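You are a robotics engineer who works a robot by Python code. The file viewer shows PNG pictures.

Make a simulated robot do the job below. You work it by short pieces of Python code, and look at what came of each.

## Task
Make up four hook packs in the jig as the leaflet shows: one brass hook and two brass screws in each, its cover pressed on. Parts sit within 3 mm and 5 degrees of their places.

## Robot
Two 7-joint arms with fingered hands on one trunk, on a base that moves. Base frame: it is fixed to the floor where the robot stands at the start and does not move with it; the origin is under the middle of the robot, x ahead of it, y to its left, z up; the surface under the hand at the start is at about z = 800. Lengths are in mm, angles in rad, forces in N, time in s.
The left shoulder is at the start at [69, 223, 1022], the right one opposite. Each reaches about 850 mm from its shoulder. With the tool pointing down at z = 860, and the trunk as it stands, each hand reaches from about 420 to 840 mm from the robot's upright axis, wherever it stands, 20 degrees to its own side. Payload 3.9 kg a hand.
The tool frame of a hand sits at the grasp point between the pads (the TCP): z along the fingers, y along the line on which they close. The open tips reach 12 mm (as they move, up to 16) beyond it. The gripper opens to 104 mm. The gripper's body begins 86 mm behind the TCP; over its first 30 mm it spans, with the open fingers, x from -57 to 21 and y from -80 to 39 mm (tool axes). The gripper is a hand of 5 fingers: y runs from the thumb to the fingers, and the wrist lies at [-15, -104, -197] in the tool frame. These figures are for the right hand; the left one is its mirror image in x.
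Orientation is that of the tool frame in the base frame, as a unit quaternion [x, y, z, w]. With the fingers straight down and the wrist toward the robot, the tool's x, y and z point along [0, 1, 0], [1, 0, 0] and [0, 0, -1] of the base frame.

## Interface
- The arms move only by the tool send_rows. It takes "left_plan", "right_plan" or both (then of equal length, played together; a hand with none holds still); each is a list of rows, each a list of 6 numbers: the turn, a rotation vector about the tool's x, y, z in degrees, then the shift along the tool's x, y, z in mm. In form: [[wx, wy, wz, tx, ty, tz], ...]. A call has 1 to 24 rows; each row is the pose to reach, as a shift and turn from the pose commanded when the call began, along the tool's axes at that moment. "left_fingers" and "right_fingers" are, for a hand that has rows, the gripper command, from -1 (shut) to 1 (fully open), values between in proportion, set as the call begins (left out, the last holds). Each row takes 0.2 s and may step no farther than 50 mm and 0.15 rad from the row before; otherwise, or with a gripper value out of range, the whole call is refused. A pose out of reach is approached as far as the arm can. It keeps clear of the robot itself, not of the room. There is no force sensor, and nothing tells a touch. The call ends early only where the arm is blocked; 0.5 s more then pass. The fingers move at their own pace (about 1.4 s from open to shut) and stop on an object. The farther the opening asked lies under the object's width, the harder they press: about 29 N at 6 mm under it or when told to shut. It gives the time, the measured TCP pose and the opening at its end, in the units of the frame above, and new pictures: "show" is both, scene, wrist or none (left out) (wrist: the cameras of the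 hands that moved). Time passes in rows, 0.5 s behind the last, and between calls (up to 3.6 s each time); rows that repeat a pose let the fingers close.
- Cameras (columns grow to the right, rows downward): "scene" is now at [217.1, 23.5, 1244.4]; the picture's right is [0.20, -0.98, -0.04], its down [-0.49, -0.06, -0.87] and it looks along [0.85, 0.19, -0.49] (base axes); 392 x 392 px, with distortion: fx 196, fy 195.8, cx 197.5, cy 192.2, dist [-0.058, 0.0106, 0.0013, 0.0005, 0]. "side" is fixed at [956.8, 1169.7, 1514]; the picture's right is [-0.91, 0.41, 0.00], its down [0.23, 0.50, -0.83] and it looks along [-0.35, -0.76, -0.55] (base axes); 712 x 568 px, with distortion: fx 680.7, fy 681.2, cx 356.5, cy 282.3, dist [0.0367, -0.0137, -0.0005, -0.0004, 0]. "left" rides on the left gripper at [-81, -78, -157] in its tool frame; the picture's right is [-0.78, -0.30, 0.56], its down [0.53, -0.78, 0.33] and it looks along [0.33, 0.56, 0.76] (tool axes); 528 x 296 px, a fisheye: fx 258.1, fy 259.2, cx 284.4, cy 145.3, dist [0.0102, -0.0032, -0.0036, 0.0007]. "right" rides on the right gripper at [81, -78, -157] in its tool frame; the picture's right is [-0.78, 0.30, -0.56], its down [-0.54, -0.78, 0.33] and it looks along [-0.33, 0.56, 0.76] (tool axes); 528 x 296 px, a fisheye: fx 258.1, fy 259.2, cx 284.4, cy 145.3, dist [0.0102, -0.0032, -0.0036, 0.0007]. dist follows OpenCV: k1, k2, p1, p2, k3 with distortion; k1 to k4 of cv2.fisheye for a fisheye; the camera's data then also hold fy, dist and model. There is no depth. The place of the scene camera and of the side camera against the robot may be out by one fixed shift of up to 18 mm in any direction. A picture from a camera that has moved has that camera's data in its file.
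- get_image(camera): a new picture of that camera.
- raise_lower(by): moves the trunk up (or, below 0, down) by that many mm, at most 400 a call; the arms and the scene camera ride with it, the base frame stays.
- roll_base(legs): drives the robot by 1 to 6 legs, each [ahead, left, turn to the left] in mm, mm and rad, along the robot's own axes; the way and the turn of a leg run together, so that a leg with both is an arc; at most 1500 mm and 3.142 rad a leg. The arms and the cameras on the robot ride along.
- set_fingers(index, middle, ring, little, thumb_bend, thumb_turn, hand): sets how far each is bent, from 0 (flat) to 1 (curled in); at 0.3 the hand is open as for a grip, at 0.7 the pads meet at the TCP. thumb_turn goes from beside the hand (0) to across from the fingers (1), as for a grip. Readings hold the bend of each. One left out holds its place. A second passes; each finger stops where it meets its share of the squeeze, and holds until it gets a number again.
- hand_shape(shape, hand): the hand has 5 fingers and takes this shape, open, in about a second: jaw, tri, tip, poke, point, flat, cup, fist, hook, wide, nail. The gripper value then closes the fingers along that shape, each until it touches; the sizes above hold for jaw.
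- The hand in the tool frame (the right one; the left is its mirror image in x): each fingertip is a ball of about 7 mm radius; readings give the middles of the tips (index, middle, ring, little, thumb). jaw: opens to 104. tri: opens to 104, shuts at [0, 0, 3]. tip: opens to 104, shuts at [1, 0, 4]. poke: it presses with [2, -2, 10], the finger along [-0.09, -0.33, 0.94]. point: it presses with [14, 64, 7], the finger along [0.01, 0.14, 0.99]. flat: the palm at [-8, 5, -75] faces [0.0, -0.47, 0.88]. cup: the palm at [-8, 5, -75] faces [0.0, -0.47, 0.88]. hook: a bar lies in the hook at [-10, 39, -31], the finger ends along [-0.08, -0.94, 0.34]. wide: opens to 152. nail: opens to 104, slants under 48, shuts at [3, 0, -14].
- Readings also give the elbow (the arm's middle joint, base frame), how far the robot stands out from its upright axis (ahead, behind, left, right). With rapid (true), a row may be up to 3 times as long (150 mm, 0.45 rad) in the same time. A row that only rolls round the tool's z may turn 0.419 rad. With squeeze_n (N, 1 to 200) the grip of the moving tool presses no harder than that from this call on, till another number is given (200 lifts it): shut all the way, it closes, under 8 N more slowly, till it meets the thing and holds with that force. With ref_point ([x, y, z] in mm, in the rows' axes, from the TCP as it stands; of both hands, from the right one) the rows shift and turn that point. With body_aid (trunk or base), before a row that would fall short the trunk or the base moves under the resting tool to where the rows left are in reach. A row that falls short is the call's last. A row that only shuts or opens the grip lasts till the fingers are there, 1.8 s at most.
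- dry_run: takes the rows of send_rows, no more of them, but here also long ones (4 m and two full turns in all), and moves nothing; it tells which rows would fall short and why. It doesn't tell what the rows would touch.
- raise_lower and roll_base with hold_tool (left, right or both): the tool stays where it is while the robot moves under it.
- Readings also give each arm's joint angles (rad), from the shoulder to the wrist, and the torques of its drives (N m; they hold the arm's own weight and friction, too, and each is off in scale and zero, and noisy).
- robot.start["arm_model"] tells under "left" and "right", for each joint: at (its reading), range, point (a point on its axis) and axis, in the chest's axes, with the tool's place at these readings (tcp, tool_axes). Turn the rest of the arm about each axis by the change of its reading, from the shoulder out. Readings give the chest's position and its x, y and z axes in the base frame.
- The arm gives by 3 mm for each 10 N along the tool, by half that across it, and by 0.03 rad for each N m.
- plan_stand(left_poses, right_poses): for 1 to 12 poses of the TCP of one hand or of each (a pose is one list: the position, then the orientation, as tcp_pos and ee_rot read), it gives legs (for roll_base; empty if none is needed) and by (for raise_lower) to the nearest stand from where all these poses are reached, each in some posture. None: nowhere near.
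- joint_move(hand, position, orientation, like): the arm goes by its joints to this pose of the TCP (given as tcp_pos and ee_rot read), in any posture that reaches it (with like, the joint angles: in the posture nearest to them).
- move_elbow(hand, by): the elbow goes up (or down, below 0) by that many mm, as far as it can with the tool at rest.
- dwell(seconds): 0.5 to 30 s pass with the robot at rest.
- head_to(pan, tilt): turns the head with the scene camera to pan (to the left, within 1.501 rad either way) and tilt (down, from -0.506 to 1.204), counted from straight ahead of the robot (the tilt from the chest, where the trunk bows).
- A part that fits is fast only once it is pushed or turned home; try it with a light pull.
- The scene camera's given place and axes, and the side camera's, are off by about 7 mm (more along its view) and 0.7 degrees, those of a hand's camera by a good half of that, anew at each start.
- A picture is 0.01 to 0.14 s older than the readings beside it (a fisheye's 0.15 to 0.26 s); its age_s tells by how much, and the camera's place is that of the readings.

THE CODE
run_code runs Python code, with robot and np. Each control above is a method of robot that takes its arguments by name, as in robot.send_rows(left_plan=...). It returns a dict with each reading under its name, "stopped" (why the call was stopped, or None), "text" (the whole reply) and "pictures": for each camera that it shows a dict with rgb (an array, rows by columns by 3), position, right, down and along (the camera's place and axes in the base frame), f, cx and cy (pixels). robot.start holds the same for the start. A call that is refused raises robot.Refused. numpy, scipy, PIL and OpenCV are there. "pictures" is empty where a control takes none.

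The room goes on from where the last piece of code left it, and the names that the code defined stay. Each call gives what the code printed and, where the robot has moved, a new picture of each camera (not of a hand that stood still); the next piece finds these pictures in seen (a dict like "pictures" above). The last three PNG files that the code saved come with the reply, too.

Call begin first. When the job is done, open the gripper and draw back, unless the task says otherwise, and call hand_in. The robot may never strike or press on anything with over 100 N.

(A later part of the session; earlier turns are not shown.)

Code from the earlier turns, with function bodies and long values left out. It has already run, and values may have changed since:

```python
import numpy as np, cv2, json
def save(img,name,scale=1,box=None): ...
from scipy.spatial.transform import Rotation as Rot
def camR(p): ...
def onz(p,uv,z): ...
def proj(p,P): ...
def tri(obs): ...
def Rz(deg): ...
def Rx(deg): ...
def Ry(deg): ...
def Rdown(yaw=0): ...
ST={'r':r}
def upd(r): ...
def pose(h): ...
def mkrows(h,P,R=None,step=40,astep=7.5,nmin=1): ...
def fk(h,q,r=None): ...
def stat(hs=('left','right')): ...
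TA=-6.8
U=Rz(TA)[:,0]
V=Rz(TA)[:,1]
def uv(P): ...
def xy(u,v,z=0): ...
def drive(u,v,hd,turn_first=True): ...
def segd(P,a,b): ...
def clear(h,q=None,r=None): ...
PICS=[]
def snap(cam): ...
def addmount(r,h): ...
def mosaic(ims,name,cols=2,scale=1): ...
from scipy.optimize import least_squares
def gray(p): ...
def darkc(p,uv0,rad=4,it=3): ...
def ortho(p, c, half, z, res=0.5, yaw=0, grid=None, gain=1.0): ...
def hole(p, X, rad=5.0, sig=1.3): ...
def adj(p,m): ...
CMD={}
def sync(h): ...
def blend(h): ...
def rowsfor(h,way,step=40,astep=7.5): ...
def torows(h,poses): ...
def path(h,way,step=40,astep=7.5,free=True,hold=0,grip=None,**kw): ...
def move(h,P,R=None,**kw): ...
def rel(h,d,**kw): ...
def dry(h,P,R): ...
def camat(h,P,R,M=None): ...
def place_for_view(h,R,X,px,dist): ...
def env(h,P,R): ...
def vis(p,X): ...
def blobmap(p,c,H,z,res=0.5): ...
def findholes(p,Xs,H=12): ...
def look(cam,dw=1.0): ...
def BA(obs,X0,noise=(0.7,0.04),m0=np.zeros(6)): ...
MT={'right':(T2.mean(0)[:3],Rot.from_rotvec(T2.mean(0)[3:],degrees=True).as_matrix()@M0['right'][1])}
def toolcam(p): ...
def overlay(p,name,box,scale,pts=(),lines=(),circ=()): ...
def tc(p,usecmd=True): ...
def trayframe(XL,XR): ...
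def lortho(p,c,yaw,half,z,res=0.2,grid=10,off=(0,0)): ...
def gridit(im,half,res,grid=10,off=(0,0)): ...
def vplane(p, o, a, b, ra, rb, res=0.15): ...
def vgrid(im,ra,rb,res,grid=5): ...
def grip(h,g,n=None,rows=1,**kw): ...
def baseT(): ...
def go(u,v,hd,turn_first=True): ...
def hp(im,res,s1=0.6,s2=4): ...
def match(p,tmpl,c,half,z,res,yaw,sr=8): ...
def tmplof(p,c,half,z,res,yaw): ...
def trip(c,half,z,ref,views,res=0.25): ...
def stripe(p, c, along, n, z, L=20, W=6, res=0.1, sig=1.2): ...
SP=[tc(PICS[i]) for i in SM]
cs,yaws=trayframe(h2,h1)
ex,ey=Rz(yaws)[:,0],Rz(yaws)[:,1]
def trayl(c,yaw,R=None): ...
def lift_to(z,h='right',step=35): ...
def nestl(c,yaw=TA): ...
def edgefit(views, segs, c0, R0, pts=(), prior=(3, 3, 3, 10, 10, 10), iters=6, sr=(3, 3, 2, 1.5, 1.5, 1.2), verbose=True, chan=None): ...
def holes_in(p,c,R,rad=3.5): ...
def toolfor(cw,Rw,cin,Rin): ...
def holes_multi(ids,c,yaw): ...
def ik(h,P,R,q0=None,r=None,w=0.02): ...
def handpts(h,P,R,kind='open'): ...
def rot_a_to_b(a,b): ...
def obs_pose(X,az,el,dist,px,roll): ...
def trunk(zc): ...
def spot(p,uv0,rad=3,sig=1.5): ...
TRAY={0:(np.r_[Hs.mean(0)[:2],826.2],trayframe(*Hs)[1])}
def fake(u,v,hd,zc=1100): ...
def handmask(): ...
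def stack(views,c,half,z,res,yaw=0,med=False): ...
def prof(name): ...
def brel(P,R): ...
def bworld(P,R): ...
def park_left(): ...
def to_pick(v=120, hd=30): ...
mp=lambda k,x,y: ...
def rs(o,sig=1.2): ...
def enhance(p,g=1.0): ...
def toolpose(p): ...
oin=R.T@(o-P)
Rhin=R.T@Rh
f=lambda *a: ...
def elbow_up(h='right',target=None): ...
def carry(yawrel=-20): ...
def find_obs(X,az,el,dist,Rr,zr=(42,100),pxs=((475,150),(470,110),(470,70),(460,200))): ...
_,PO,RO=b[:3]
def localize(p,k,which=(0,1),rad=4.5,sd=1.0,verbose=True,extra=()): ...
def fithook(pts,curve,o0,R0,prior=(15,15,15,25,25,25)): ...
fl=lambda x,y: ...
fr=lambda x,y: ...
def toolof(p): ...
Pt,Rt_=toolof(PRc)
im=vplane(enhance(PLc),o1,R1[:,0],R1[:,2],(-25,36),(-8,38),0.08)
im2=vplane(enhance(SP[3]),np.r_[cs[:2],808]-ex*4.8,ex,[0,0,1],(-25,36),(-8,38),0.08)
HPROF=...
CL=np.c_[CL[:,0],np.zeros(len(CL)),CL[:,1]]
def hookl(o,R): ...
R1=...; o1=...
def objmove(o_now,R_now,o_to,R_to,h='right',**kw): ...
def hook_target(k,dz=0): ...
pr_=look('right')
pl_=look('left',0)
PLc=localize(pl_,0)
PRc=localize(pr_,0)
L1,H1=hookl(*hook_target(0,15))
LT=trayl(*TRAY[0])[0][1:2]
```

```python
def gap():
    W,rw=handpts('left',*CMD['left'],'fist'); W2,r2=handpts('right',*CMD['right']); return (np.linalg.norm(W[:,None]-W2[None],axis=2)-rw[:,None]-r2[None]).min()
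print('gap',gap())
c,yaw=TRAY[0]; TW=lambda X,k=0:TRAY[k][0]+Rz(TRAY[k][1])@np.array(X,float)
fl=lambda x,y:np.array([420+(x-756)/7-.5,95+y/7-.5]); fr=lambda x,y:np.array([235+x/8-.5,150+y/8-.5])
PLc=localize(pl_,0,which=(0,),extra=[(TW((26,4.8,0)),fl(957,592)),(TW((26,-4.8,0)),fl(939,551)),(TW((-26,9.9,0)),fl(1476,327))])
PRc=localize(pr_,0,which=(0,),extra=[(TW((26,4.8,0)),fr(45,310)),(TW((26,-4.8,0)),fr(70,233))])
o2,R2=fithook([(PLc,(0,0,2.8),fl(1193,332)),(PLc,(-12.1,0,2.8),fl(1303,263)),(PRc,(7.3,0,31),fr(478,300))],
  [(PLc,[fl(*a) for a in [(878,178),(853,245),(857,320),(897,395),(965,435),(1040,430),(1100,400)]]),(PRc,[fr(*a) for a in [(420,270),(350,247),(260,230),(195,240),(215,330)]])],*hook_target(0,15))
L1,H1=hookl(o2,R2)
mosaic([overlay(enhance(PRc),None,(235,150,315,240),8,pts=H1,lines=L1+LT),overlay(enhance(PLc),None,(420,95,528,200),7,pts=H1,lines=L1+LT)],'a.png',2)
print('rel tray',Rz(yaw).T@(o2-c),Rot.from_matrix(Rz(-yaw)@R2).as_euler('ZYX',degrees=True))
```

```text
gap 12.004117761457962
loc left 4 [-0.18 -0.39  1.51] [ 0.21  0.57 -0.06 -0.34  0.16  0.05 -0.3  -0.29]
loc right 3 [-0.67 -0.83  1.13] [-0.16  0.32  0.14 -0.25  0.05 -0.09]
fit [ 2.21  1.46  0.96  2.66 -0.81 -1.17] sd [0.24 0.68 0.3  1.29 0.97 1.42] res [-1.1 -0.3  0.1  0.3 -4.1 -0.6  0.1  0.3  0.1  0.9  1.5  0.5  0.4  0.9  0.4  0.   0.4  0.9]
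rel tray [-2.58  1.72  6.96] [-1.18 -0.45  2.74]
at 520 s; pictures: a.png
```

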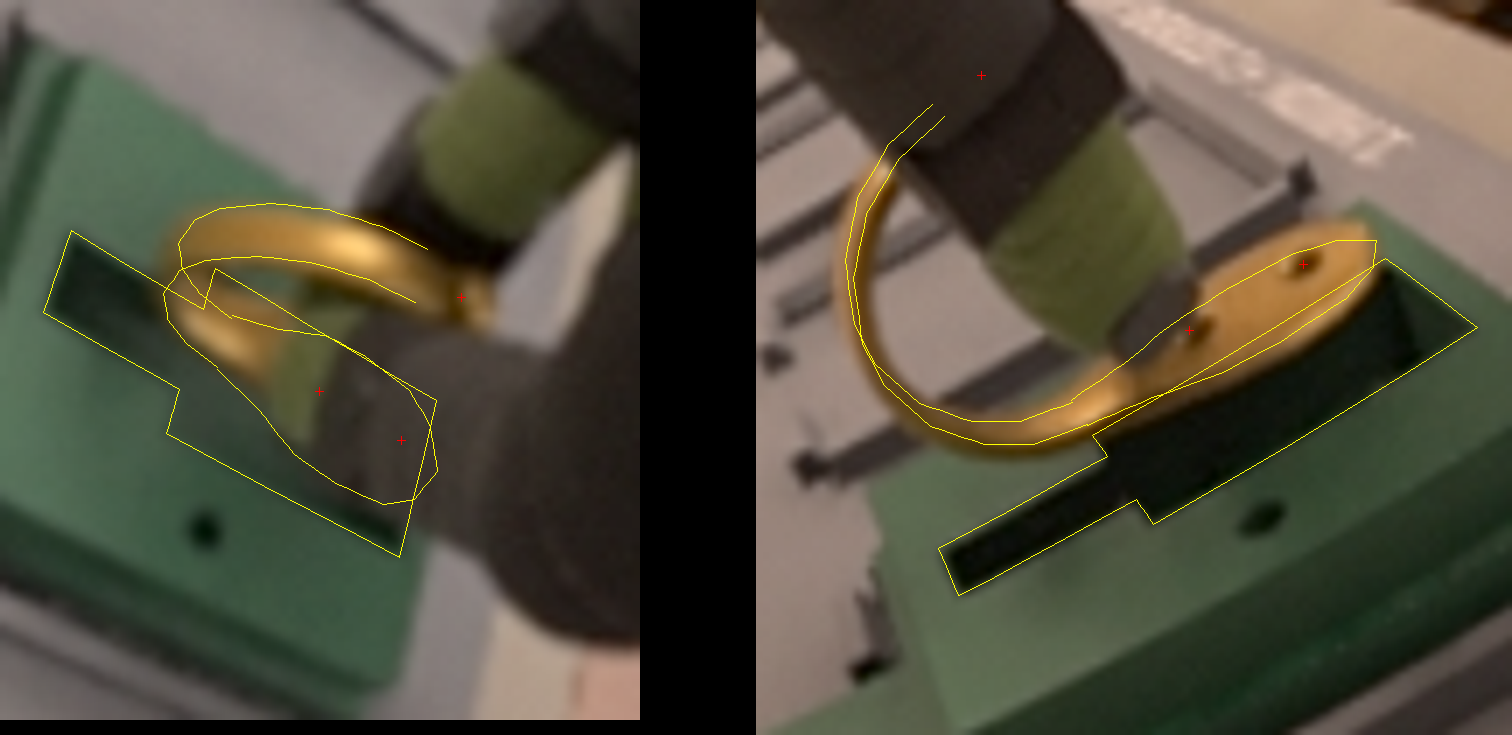

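```python
rel('left',V*22+U*12+[0,0,4]); 
rel('right',Rz(yaw)@[-1.8,-1.4,0]); rel('right',[0,0,-10],step=3); print('gap',gap())
pr_=look('right'); pl_=look('left',0); PLc=localize(pl_,0,which=(0,)); PRc=localize(pr_,0,which=(0,))
L1,H1=hookl(*hook_target(0,6))
def crop(p,X,w,h,scale,**kw):
    q=proj(p,X)[0]; x0=int(np.clip(q[0]-w/2,0,p['rgb'].shape[1]-w)); y0=int(np.clip(q[1]-h/2,0,p['rgb'].shape[0]-h))
    return overlay(enhance(p),None,(x0,y0,x0+w,y0+h),scale,**kw),(lambda x,y:np.array([x0+x/scale-.5,y0+y/scale-.5]))
a,fr=crop(PRc,TW((0,0,5)),90,90,7,pts=H1,lines=L1+LT); b_,fl=crop(PLc,TW((0,0,5)),100,90,7,pts=H1,lines=L1+LT); mosaic([b_,a],'a.png',2)
```

```text
gap -0.6671826474723446
loc left 1 [ 0.45 -0.87  1.22] [-0.02 -0.01]
loc right 1 [-0.21 -0.14  0.2 ] [ 0.01 -0.  ]
at 525 s; pictures: scene, right, left, side, a.png
```

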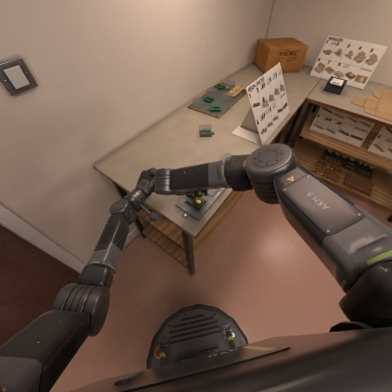

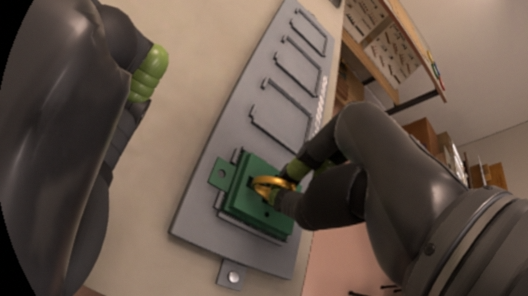

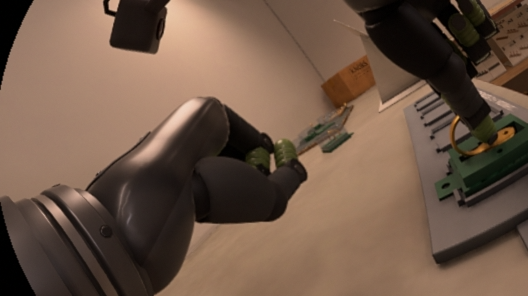

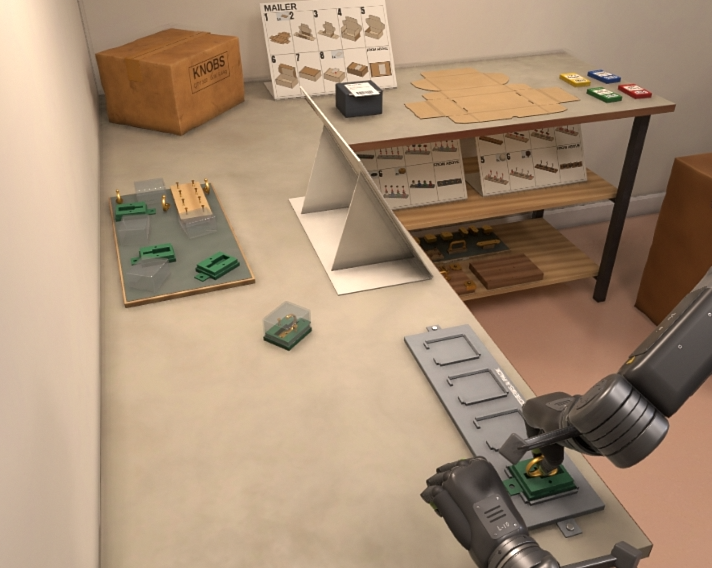

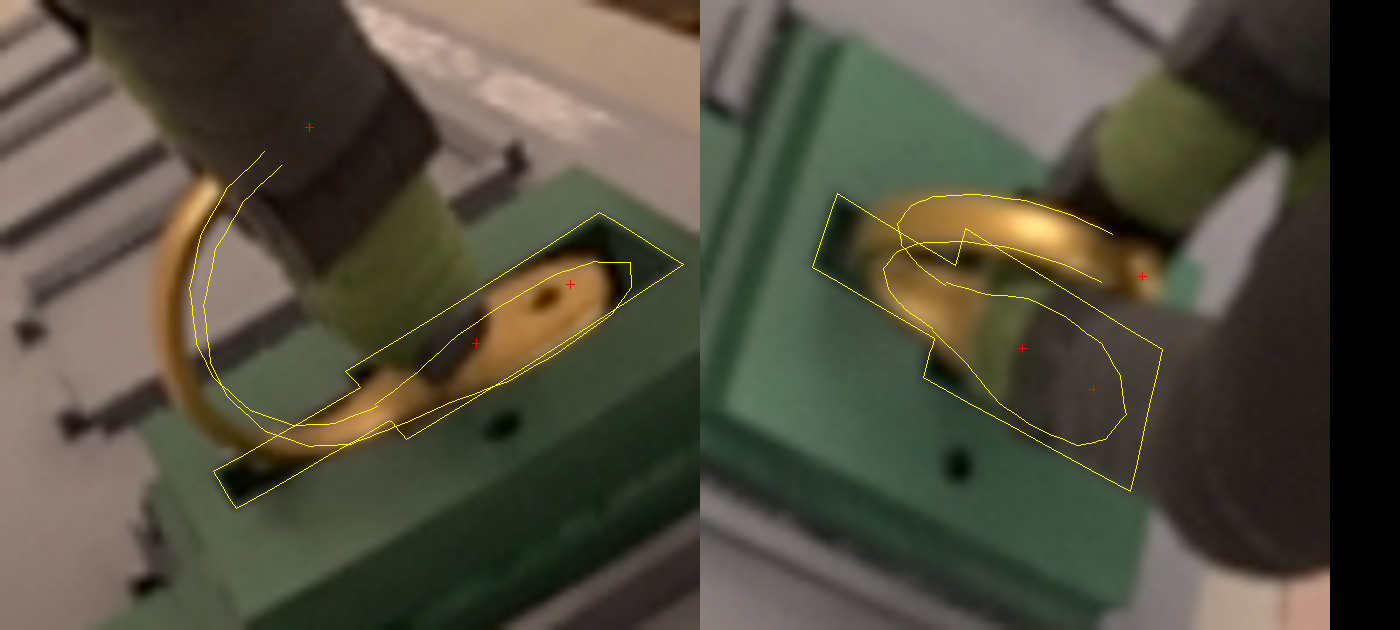

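```python
W,rw=handpts('left',*CMD['left'],'fist'); W2,r2=handpts('right',*CMD['right']); D=(np.linalg.norm(W[:,None]-W2[None],axis=2)-rw[:,None]-r2[None]); i,j=np.unravel_index(D.argmin(),D.shape)
print(i,j,uv(W[i]),W[i][2],rw[i],uv(W2[j]),W2[j][2],r2[j]); print(pose('right')[0]-CMD['right'][0],toolof(PRc)[0]-CMD['right'][0])
rel('left',U*25-V*15+[0,0,-6]); print(gap())
rel('right',Rz(yaw)@[-2.3,0,0])
pr_=look('right'); pl_=look('left',0); PLc=localize(pl_,0,which=(0,)); PRc=localize(pr_,0,which=(0,)); print(pose('right')[0]-CMD['right'][0],toolof(PRc)[0]-CMD['right'][0])
a,fr=crop(PRc,TW((0,0,5)),90,90,7,pts=H1,lines=L1+LT); b_,fl=crop(PLc,TW((0,0,5)),100,90,7,pts=H1,lines=L1+LT); mosaic([b_,a],'a.png',2)
```

```text
3 9 [551.63 838.86] 937.6334371534426 42.0 [514.96 846.61] 995.9648957509305 28.0
[-0.65  0.02  0.83] [-0.8  -0.67  0.55]
21.971808656771657
loc left 0 [0. 0. 0.] []
loc right 1 [-0.54 -0.76  0.64] [ 0.02 -0.01]
[-1.36 -0.46 -1.27] [-1.23 -1.28 -0.11]
at 527 s; pictures: scene, left, side, a.png
```

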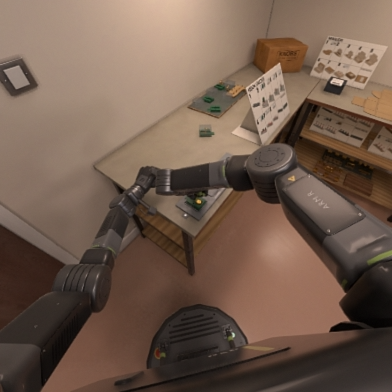

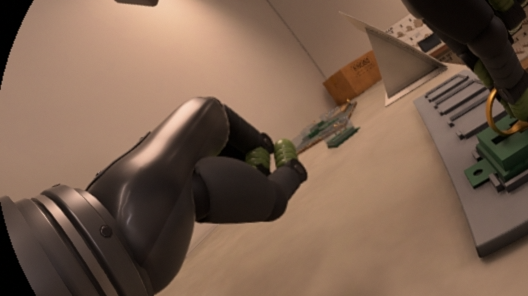

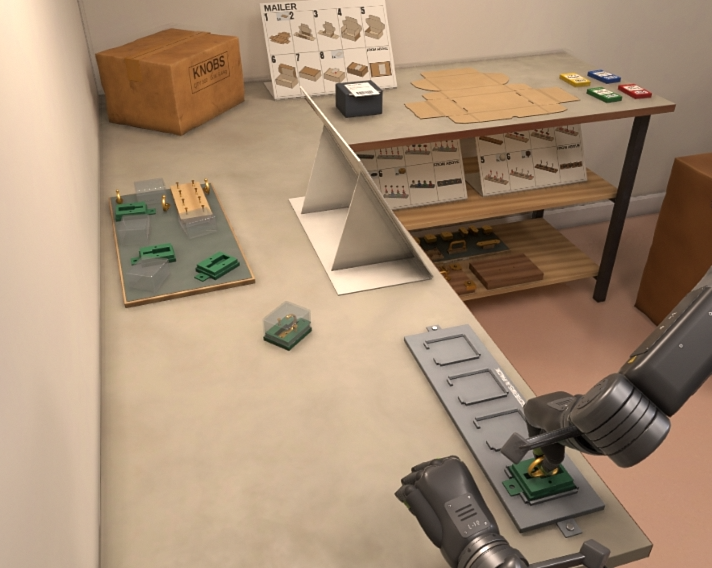

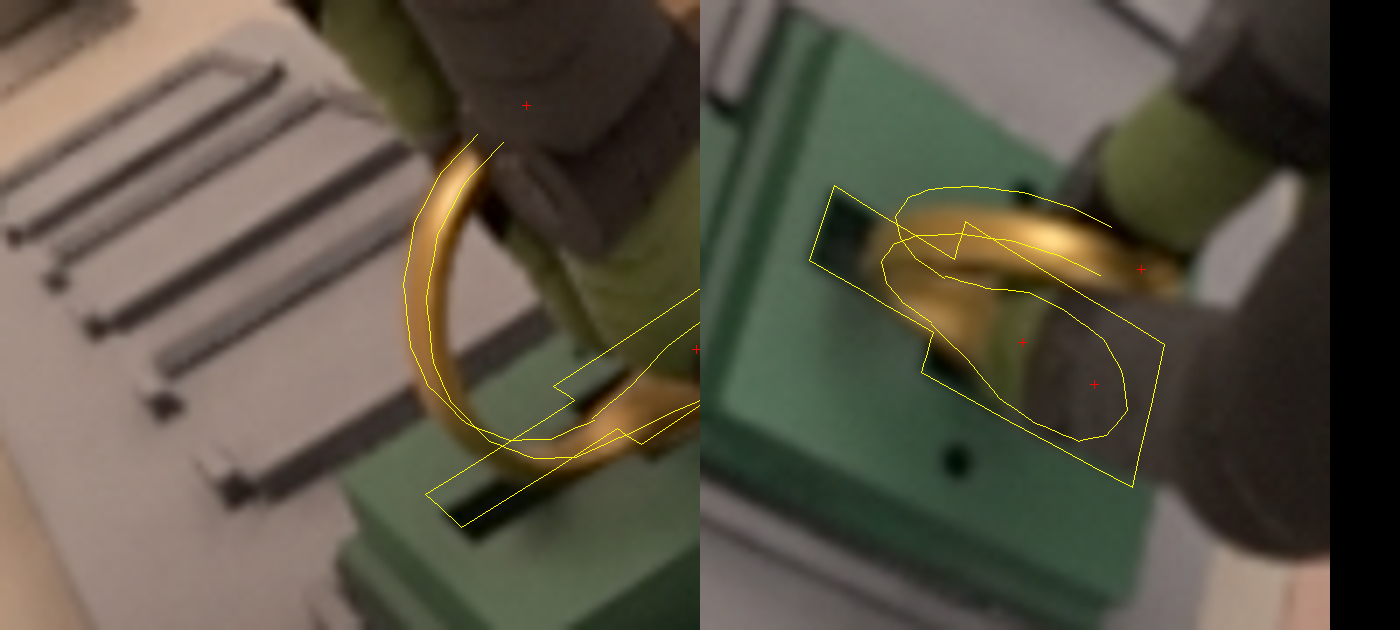

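```python
rel('right',[0,0,-5.0],step=1.7)
pa=look('right',0.7); print(pose('right')[0]-CMD['right'][0])
r=grip('right',-0.9); r=grip('right',-0.7); print(r['right_gripper_width'])
pb=look('right',0.7)
r=grip('right',-0.6)
rel('right',[0,0,45],step=9)
L1,H1=hookl(*hook_target(0,0))
ims=[crop(localize(q,0,which=(0,)),TW((0,0,5)),90,90,5,pts=H1,lines=L1+LT)[0] for q in (pa,pb)]
path('left',[(CMD['left'][0]+V*60+U*30+[0,0,10],None)])
P,R=CMD['right']; move('right',TW((-75,-10,65)),Rdown(TA-90))
pc=localize(look('right'),0); ims.append(crop(pc,TW((0,0,5)),90,90,5,pts=H1,lines=L1+LT)[0])
mosaic(ims,'a.png',3)
```

```text
[ 0.04 -0.46 -1.47]
16.4
loc right 1 [-0.58 -1.55  0.94] [ 0.02 -0.03]
loc right 1 [ 0.79 -0.24 -0.5 ] [-0.02 -0.01]
loc right 2 [-1.94 -0.39 -0.22] [-0.09 -0.13  0.13  0.15]
at 538 s; pictures: scene, right, left, side, a.png
```

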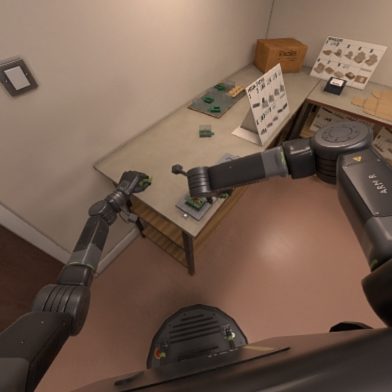

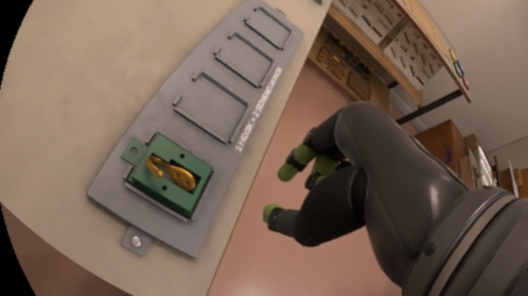

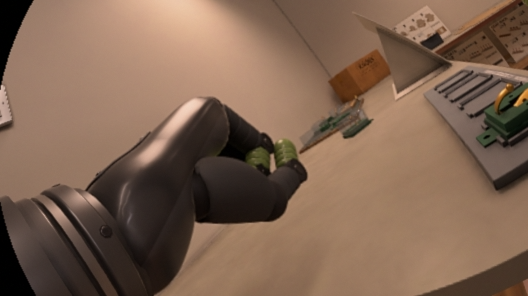

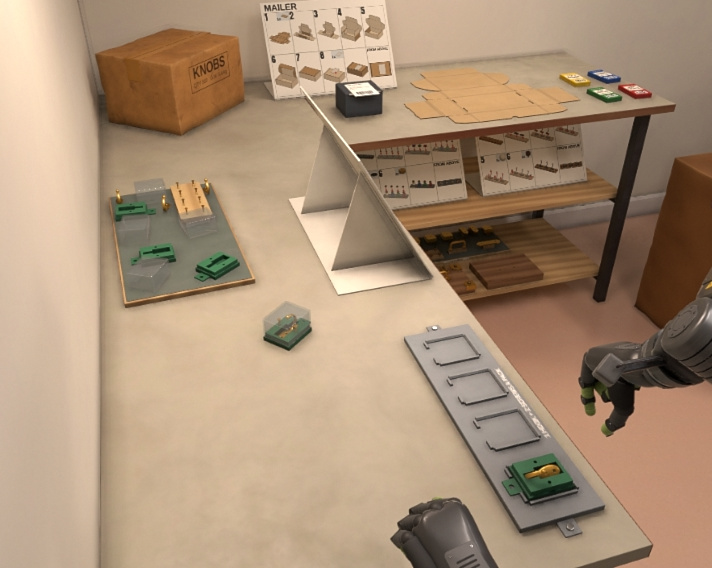

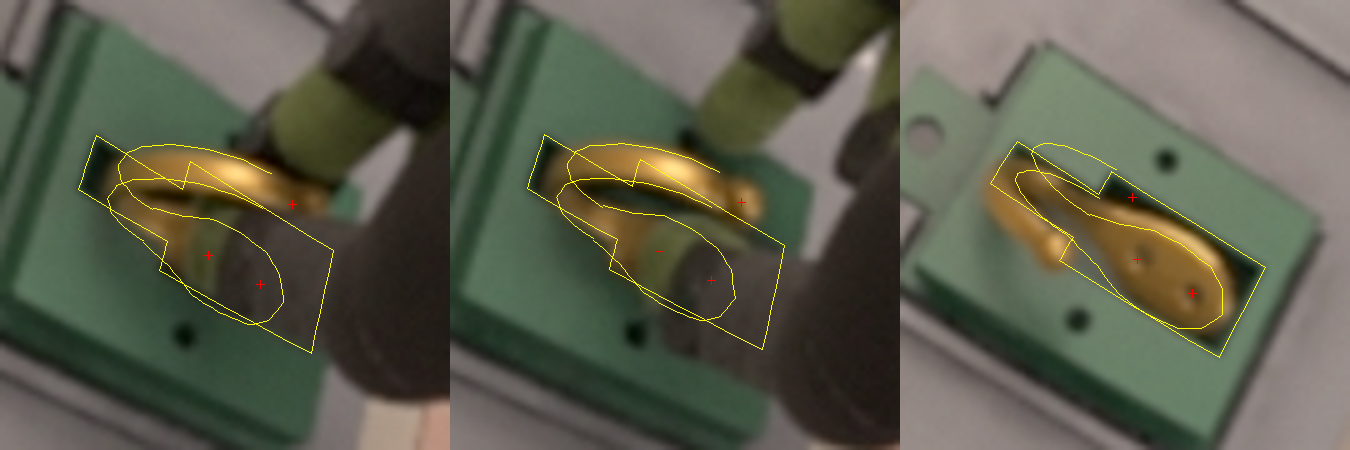

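```python
path('left',[(PO+[0,0,8],RO)])
pl_=look('left'); PLc=localize(pl_,0,which=(0,))
a,fr=crop(pc,TW((0,0,5)),70,70,9,pts=H1,lines=LT); b_,fl=crop(PLc,TW((0,0,5)),110,90,7,pts=H1,lines=L1+LT); mosaic([b_,a],'a.png',2)
save(snap('side')['rgb'],'b.png',10,(500,440,590,510))
```

```text
loc left 1 [-0.82 -0.47  1.04] [ 0.   -0.02]
at 540 s; pictures: scene, left, side, a.png, b.png
```

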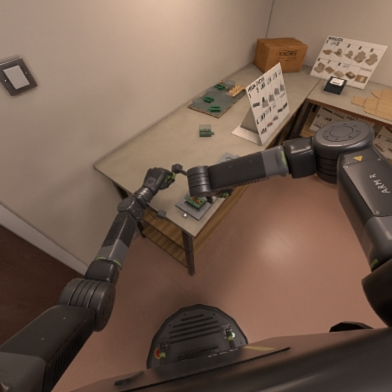

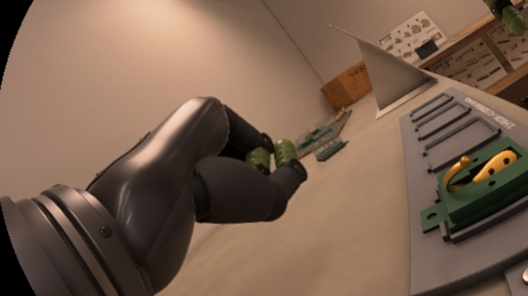

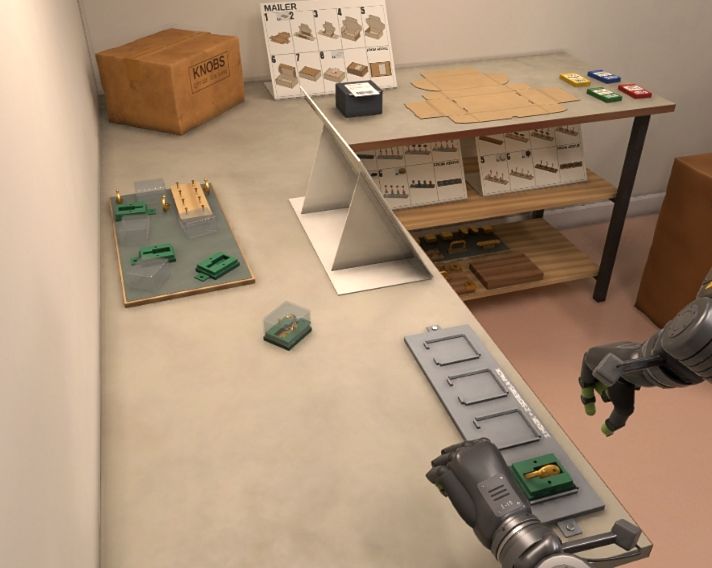

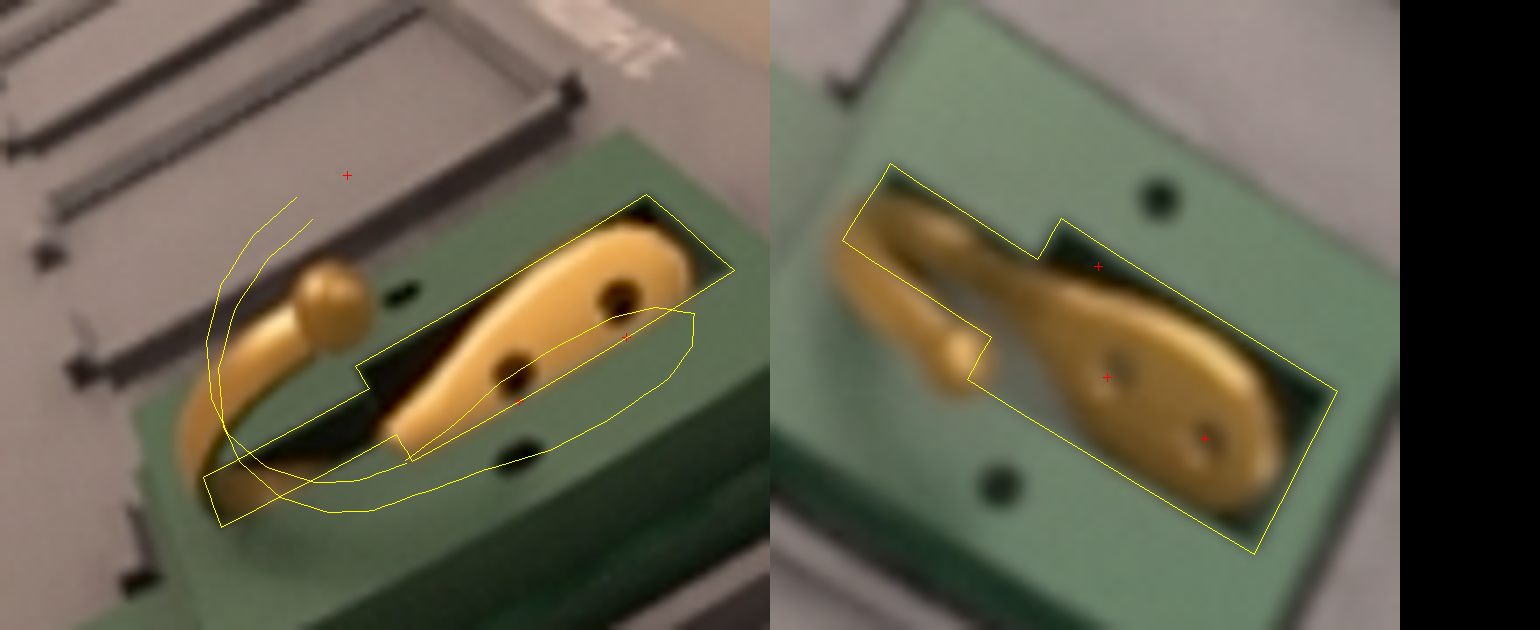

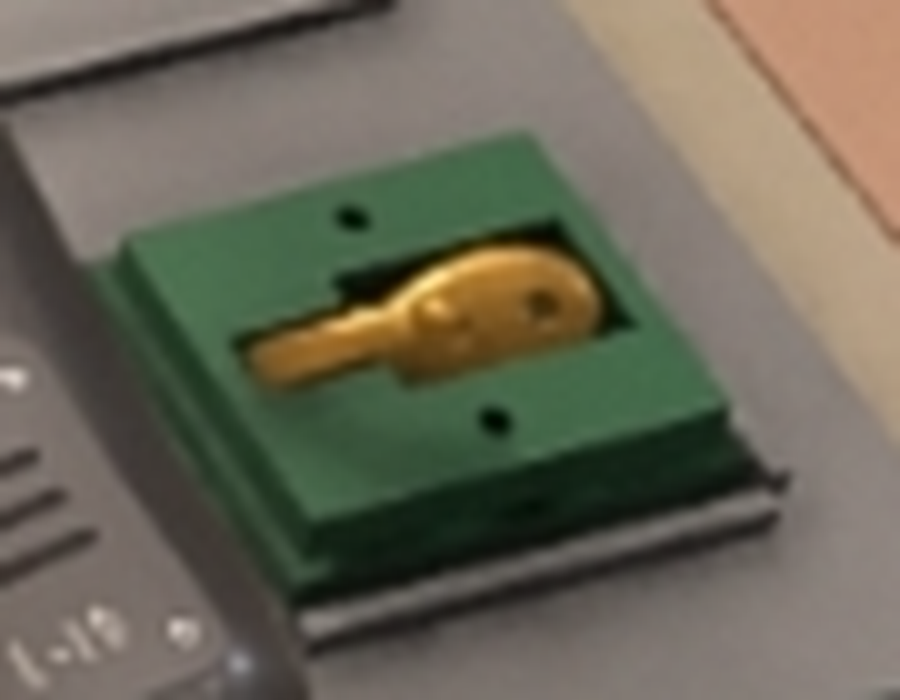

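```python
o3,R3=fithook([(PLc,(0,0,2.8),fl(513,374)),(PLc,(-12.1,0,2.8),fl(620,303)),(PLc,(6.8,0,31),fl(333,305)),(pc,(6.8,0,31),fr(962-770,358)),(pc,(0,0,2.8),fr(1118-770,368)),(pc,(-12.1,0,2.8),fr(1208-770,440))],
  [(PLc,[fl(*a) for a in [(280,335),(225,380),(197,440)]]),(pc,[fr(a-770,b) for a,b in [(905,315),(860,260),(900,215),(950,235),(1020,285)]])],hook_target(0,0)[0],Rz(yaw)@Rx(-30))
print('rel tray',Rz(yaw).T@(o3-c),Rot.from_matrix(Rz(-yaw)@R3).as_euler('ZYX',degrees=True))
print((np.c_[HPROF[:,0],np.zeros(len(HPROF)),HPROF[:,1]]@R3.T+o3-c)@Rz(yaw))
print('release tool rel tray',Rz(yaw).T@(toolof(localize(pb,0,which=(0,)))[0]-c),Rot.from_matrix(Rz(-yaw)@pb['tool']['right'][1]@Rdown(-90).T).as_euler('ZYX',degrees=True),pb['tips']['right'])
save(crop(localize(pb,0,which=(0,)),TW((0,0,5)),80,80,10)[0],'a.png')
```

```text
fit [ -0.64  -1.16   4.13  -2.67  10.52 -12.18] sd [0.34 0.41 0.36 0.88 0.74 1.08] res [-1.7 -0.7 -1.3 -0.3  0.3 -0.9 -0.3 -0.1 -1.5  0.6 -1.8  1.5  1.3  1.8  0.6  1.7  1.9  0.3  0.1  0. ]
rel tray [-5.1  -1.23 -4.87] [-12.64   9.62 -35.01]
[[ 9.96 13.62 18.94]
 [14.3  12.24 17.59]
 [18.82 10.58 15.87]
 [22.48  8.23 13.02]
 [24.73  5.19  8.96]
 [25.09  2.    4.38]
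 [23.96 -0.1   1.17]
 [20.59 -2.4  -2.68]
 [16.14 -3.64 -5.15]
 [11.75 -3.89 -6.18]
 [ 6.73 -3.24 -5.99]]
loc right 1 [ 0.79 -0.24 -0.5 ] [-0.02 -0.01]
release tool rel tray [-0.69 -4.83 12.45] [-4.26  7.13 -3.7 ] [[ -0.6  15.1   4.1]
 [ -8.9  -2.6 -46.8]
 [-24.7  -7.2 -55.8]
 [-36.1  -7.  -62.3]
 [  0.1 -12.1   1.5]]
loc right 1 [ 0.79 -0.24 -0.5 ] [-0.02 -0.01]
at 540 s; pictures: a.png
```

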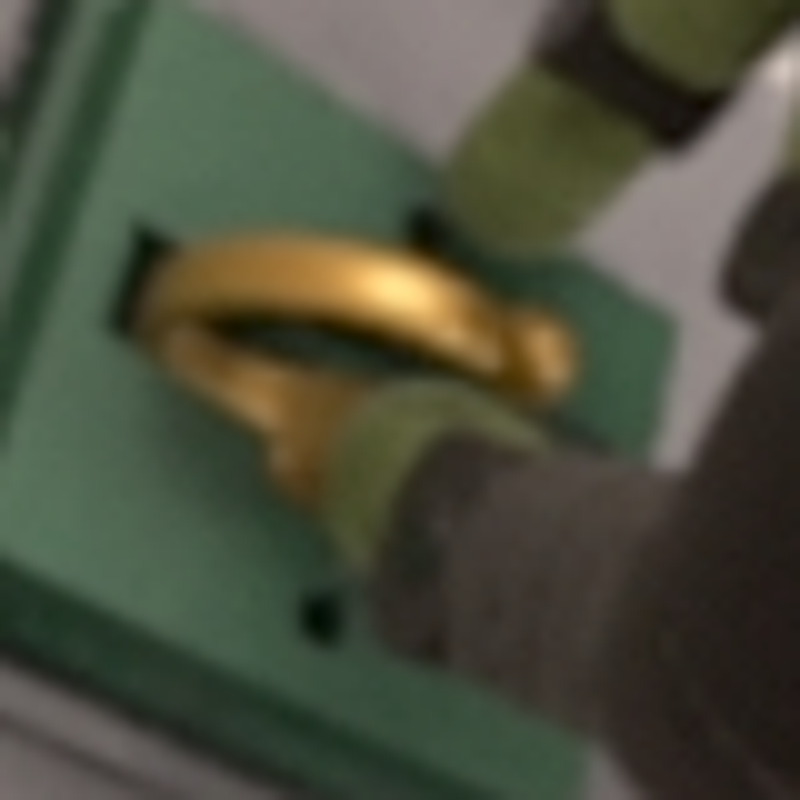

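```python
gw=lambda w: w/52.-1
grip('right',gw(48),n=5)
path('right',[(TW((12,0,65)),Rdown(yaw-90)),(TW((12,0,23.5)),None)],step=12); print(gap())
ims=[]
def both(k=0,which=(0,),dw=0.8,X=(0,0,8),sc=4,**kw):
    pr=localize(look('right',dw),k,which=which,verbose=False); pl=localize(look('left',0),k,which=which,verbose=False)
    return pr,pl,[crop(pl,TW(X,k),110,90,sc,**kw)[0],crop(pr,TW(X,k),90,90,sc,**kw)[0]]
pr,pl,im=both(pts=H1); ims+=im; print(Rz(yaw).T@(toolof(pr)[0]-c))
for w in (38,30,22,16):
    grip('right',gw(w))
pr,pl,im=both(pts=H1); ims+=im; print(ST['r']['right_fingertips'])
mosaic(ims,'a.png',2)
```

```text
23.520636184412155
[13.71 -3.8  23.03]
[[-1.0, 13.9, 4.2], [-8.7, -4.4, -46.2], [-25.2, -6.8, -54.7], [-36.4, -7.8, -61.2], [-0.6, -16.0, 3.6]]
at 550 s; pictures: scene, right, side, a.png
```

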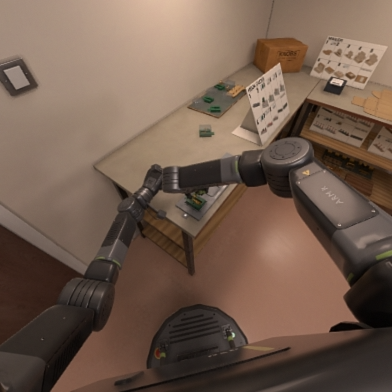

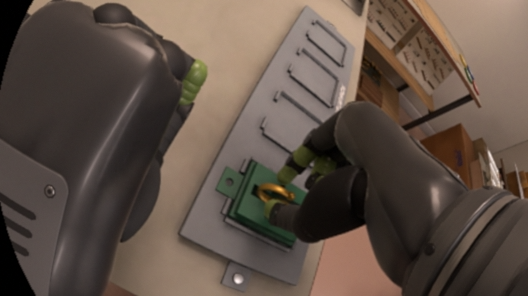

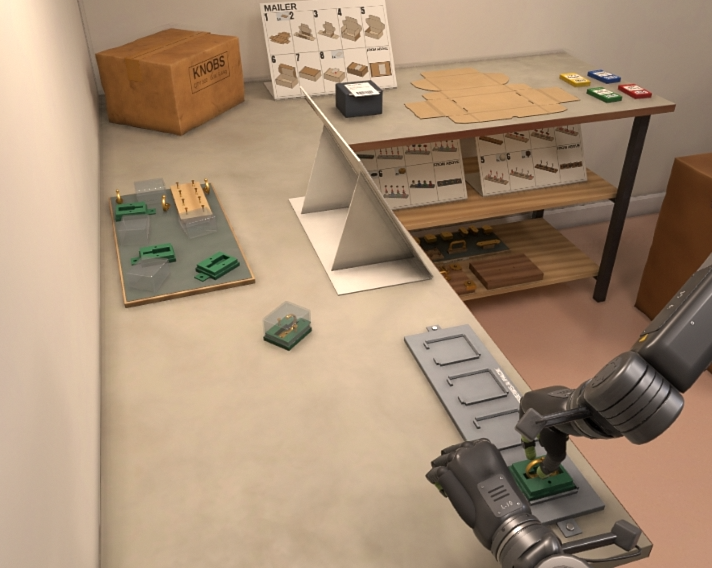

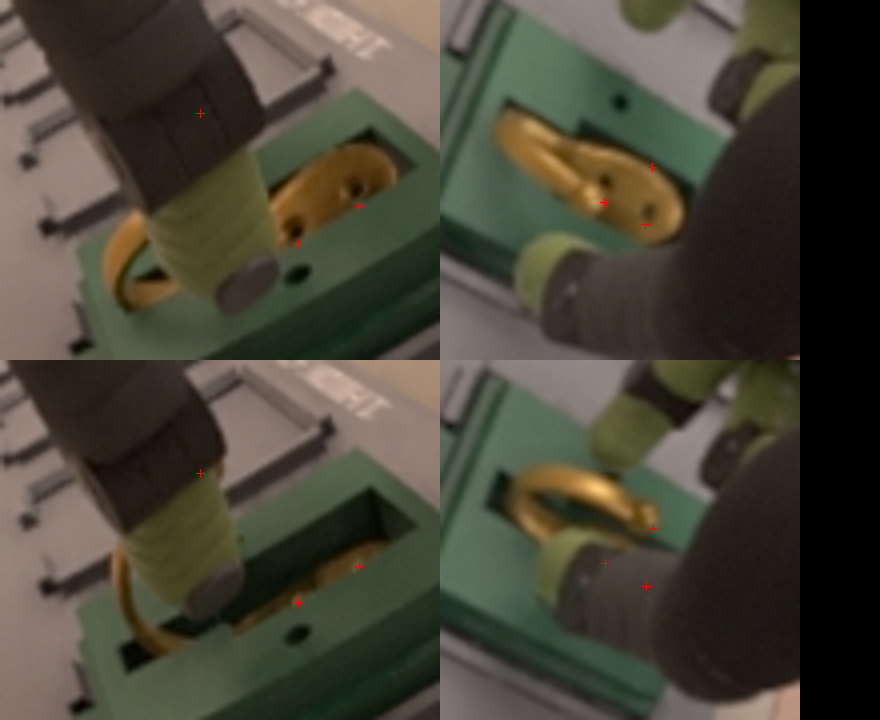

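```python
grip('right',gw(40)); rel('right',[0,0,45],step=12)
move('right',TW((-75,-10,70)),Rdown(TA-90))
pr,pl,im=both(which=(0,1),sc=7,pts=H1,lines=L1); mosaic(im,'a.png',2)
```

```text
at 554 s; pictures: scene, right, side, a.png
```

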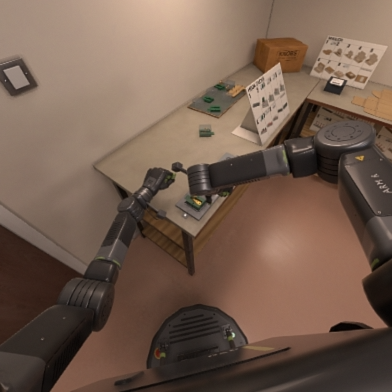

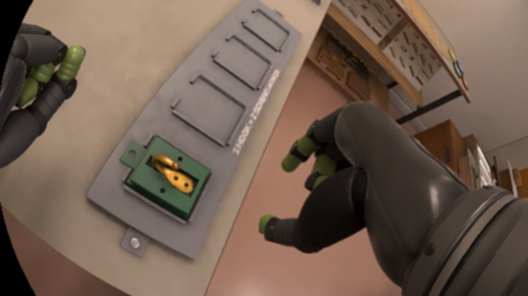

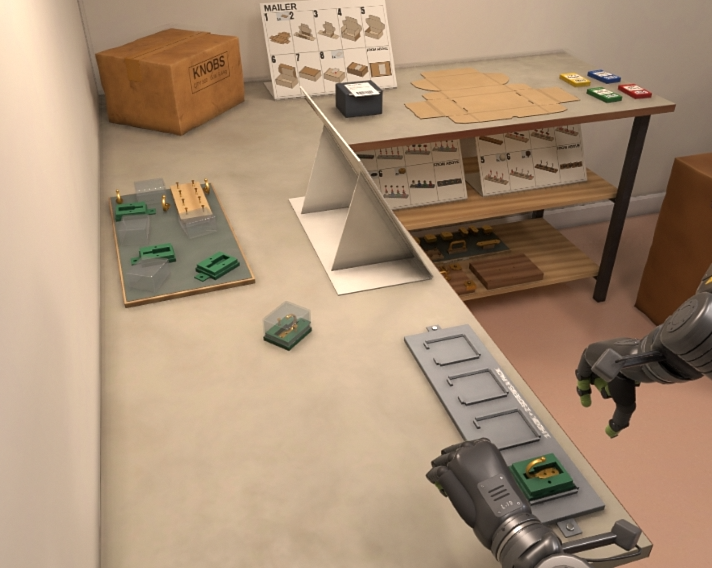

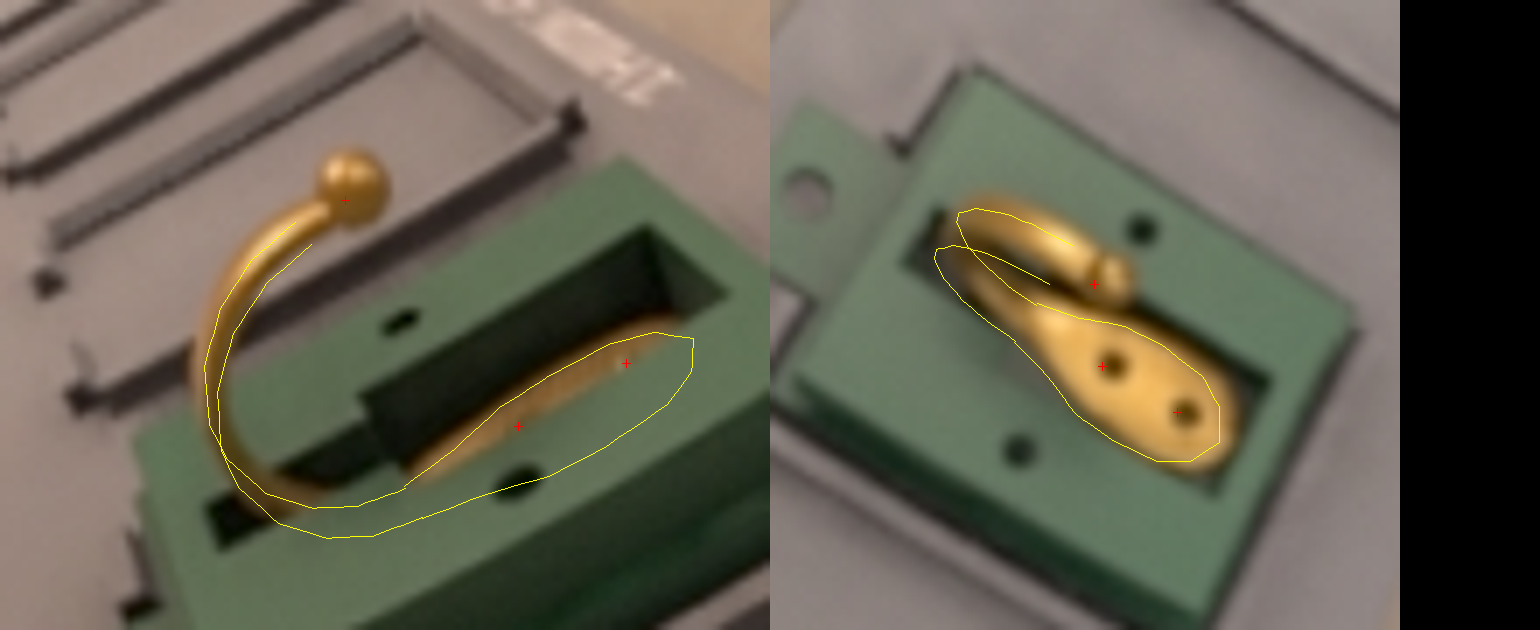

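```python
def go(u,v,hd,turn_first=True):
    r=drive(u,v,hd,turn_first)
    if r is None: return
    r=upd(robot.dwell(seconds=0.6))
    for h in CMD: sync(h)
    return r
def to_pick(v=100,hd=30,u=85):
    if CMD['right'][0][2]<930: lift_to(930,step=20)
    Pl,Rl=CMD['left']
    if Pl[2]<1000:
        b,B=baseT(); path('left',[(Pl+V*50+U*25+[0,0,25],None),(Pl+V*80+U*50+[0,0,140],None)])
    park_left()
    zc=ST['r']['chest position'][2]
    P,R=bworld([560,-180,zc-115],Rdown(-20)); move('right',P,R)
    if zc<1240: trunk(1270)
    assert CMD['right'][0][2]>1130
    x,y,h=ST['r']['robot x, y, heading']; u0,v0=uv([x,y])
    if u0>0 and v0>700: go(20,min(v0,700),hd,turn_first=False) if v0<0 else (go(10,v0,np.degrees(h)-TA),go(30,600,hd,turn_first=False))
    go(u,v,hd,turn_first=True)
grip('right',gw(16))
to_pick(30); stat()
move('right',[730,-250,1060],Rdown(-7)); elbow_up()
SC=[]
for P,R in [([740,-330,885],Rdown(-7)),([760,-400,885],Rdown(-7)),([735,-260,885],Rdown(-7)@Ry(-25)),([760,-330,885],Rdown(-7)@Rx(-15)),([720,-380,890],Rdown(-7)@Ry(15))]:
    ev=env('right',np.array(P,float),R)
    if ev[0]<60: print('skip',ev); continue
    move('right',P,R); SC.append(look('right')['id']); print(ev,clear('right'))
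mosaic([gridit(ortho(tc(PICS[i]),(725,-272),(45,100),838,0.3),(45,100),0.3,10,(725,-272)) for i in SC],'a.png',2)
```

```text
left [ 526.2  454.8 1231.7] ypr [-65.96 -50.86   1.89] w 0.0 elb [195.1, 493.4, 1221.6] q [1.36, 0.607, -0.794, 0.63, 2.48, -1.655, -1.384]
right [ 674.2   72.5 1150.9] ypr [ 3.08  0.08 -0.08] w 15.5 elb [499.2, -243.9, 1356.3] q [1.906, 0.627, -1.785, 1.656, 1.199, -1.41, 1.412]
base [89.9, 13.8, 0.404] chest [62.4, 5.5, 1267.8] pitch 0.2 trunk [-383.0, 9.0] t 578.1
[151.  74.  72.] [279. 196. 209.]
[210.  46.  72.] [277. 239. 268.]
[114.  87.  70.] [231. 146. 173.]
[123.  66.  58.] [275. 174. 185.]
[185.  88.  78.] [301. 248. 261.]
at 594 s; pictures: scene, right, left, side, a.png
```

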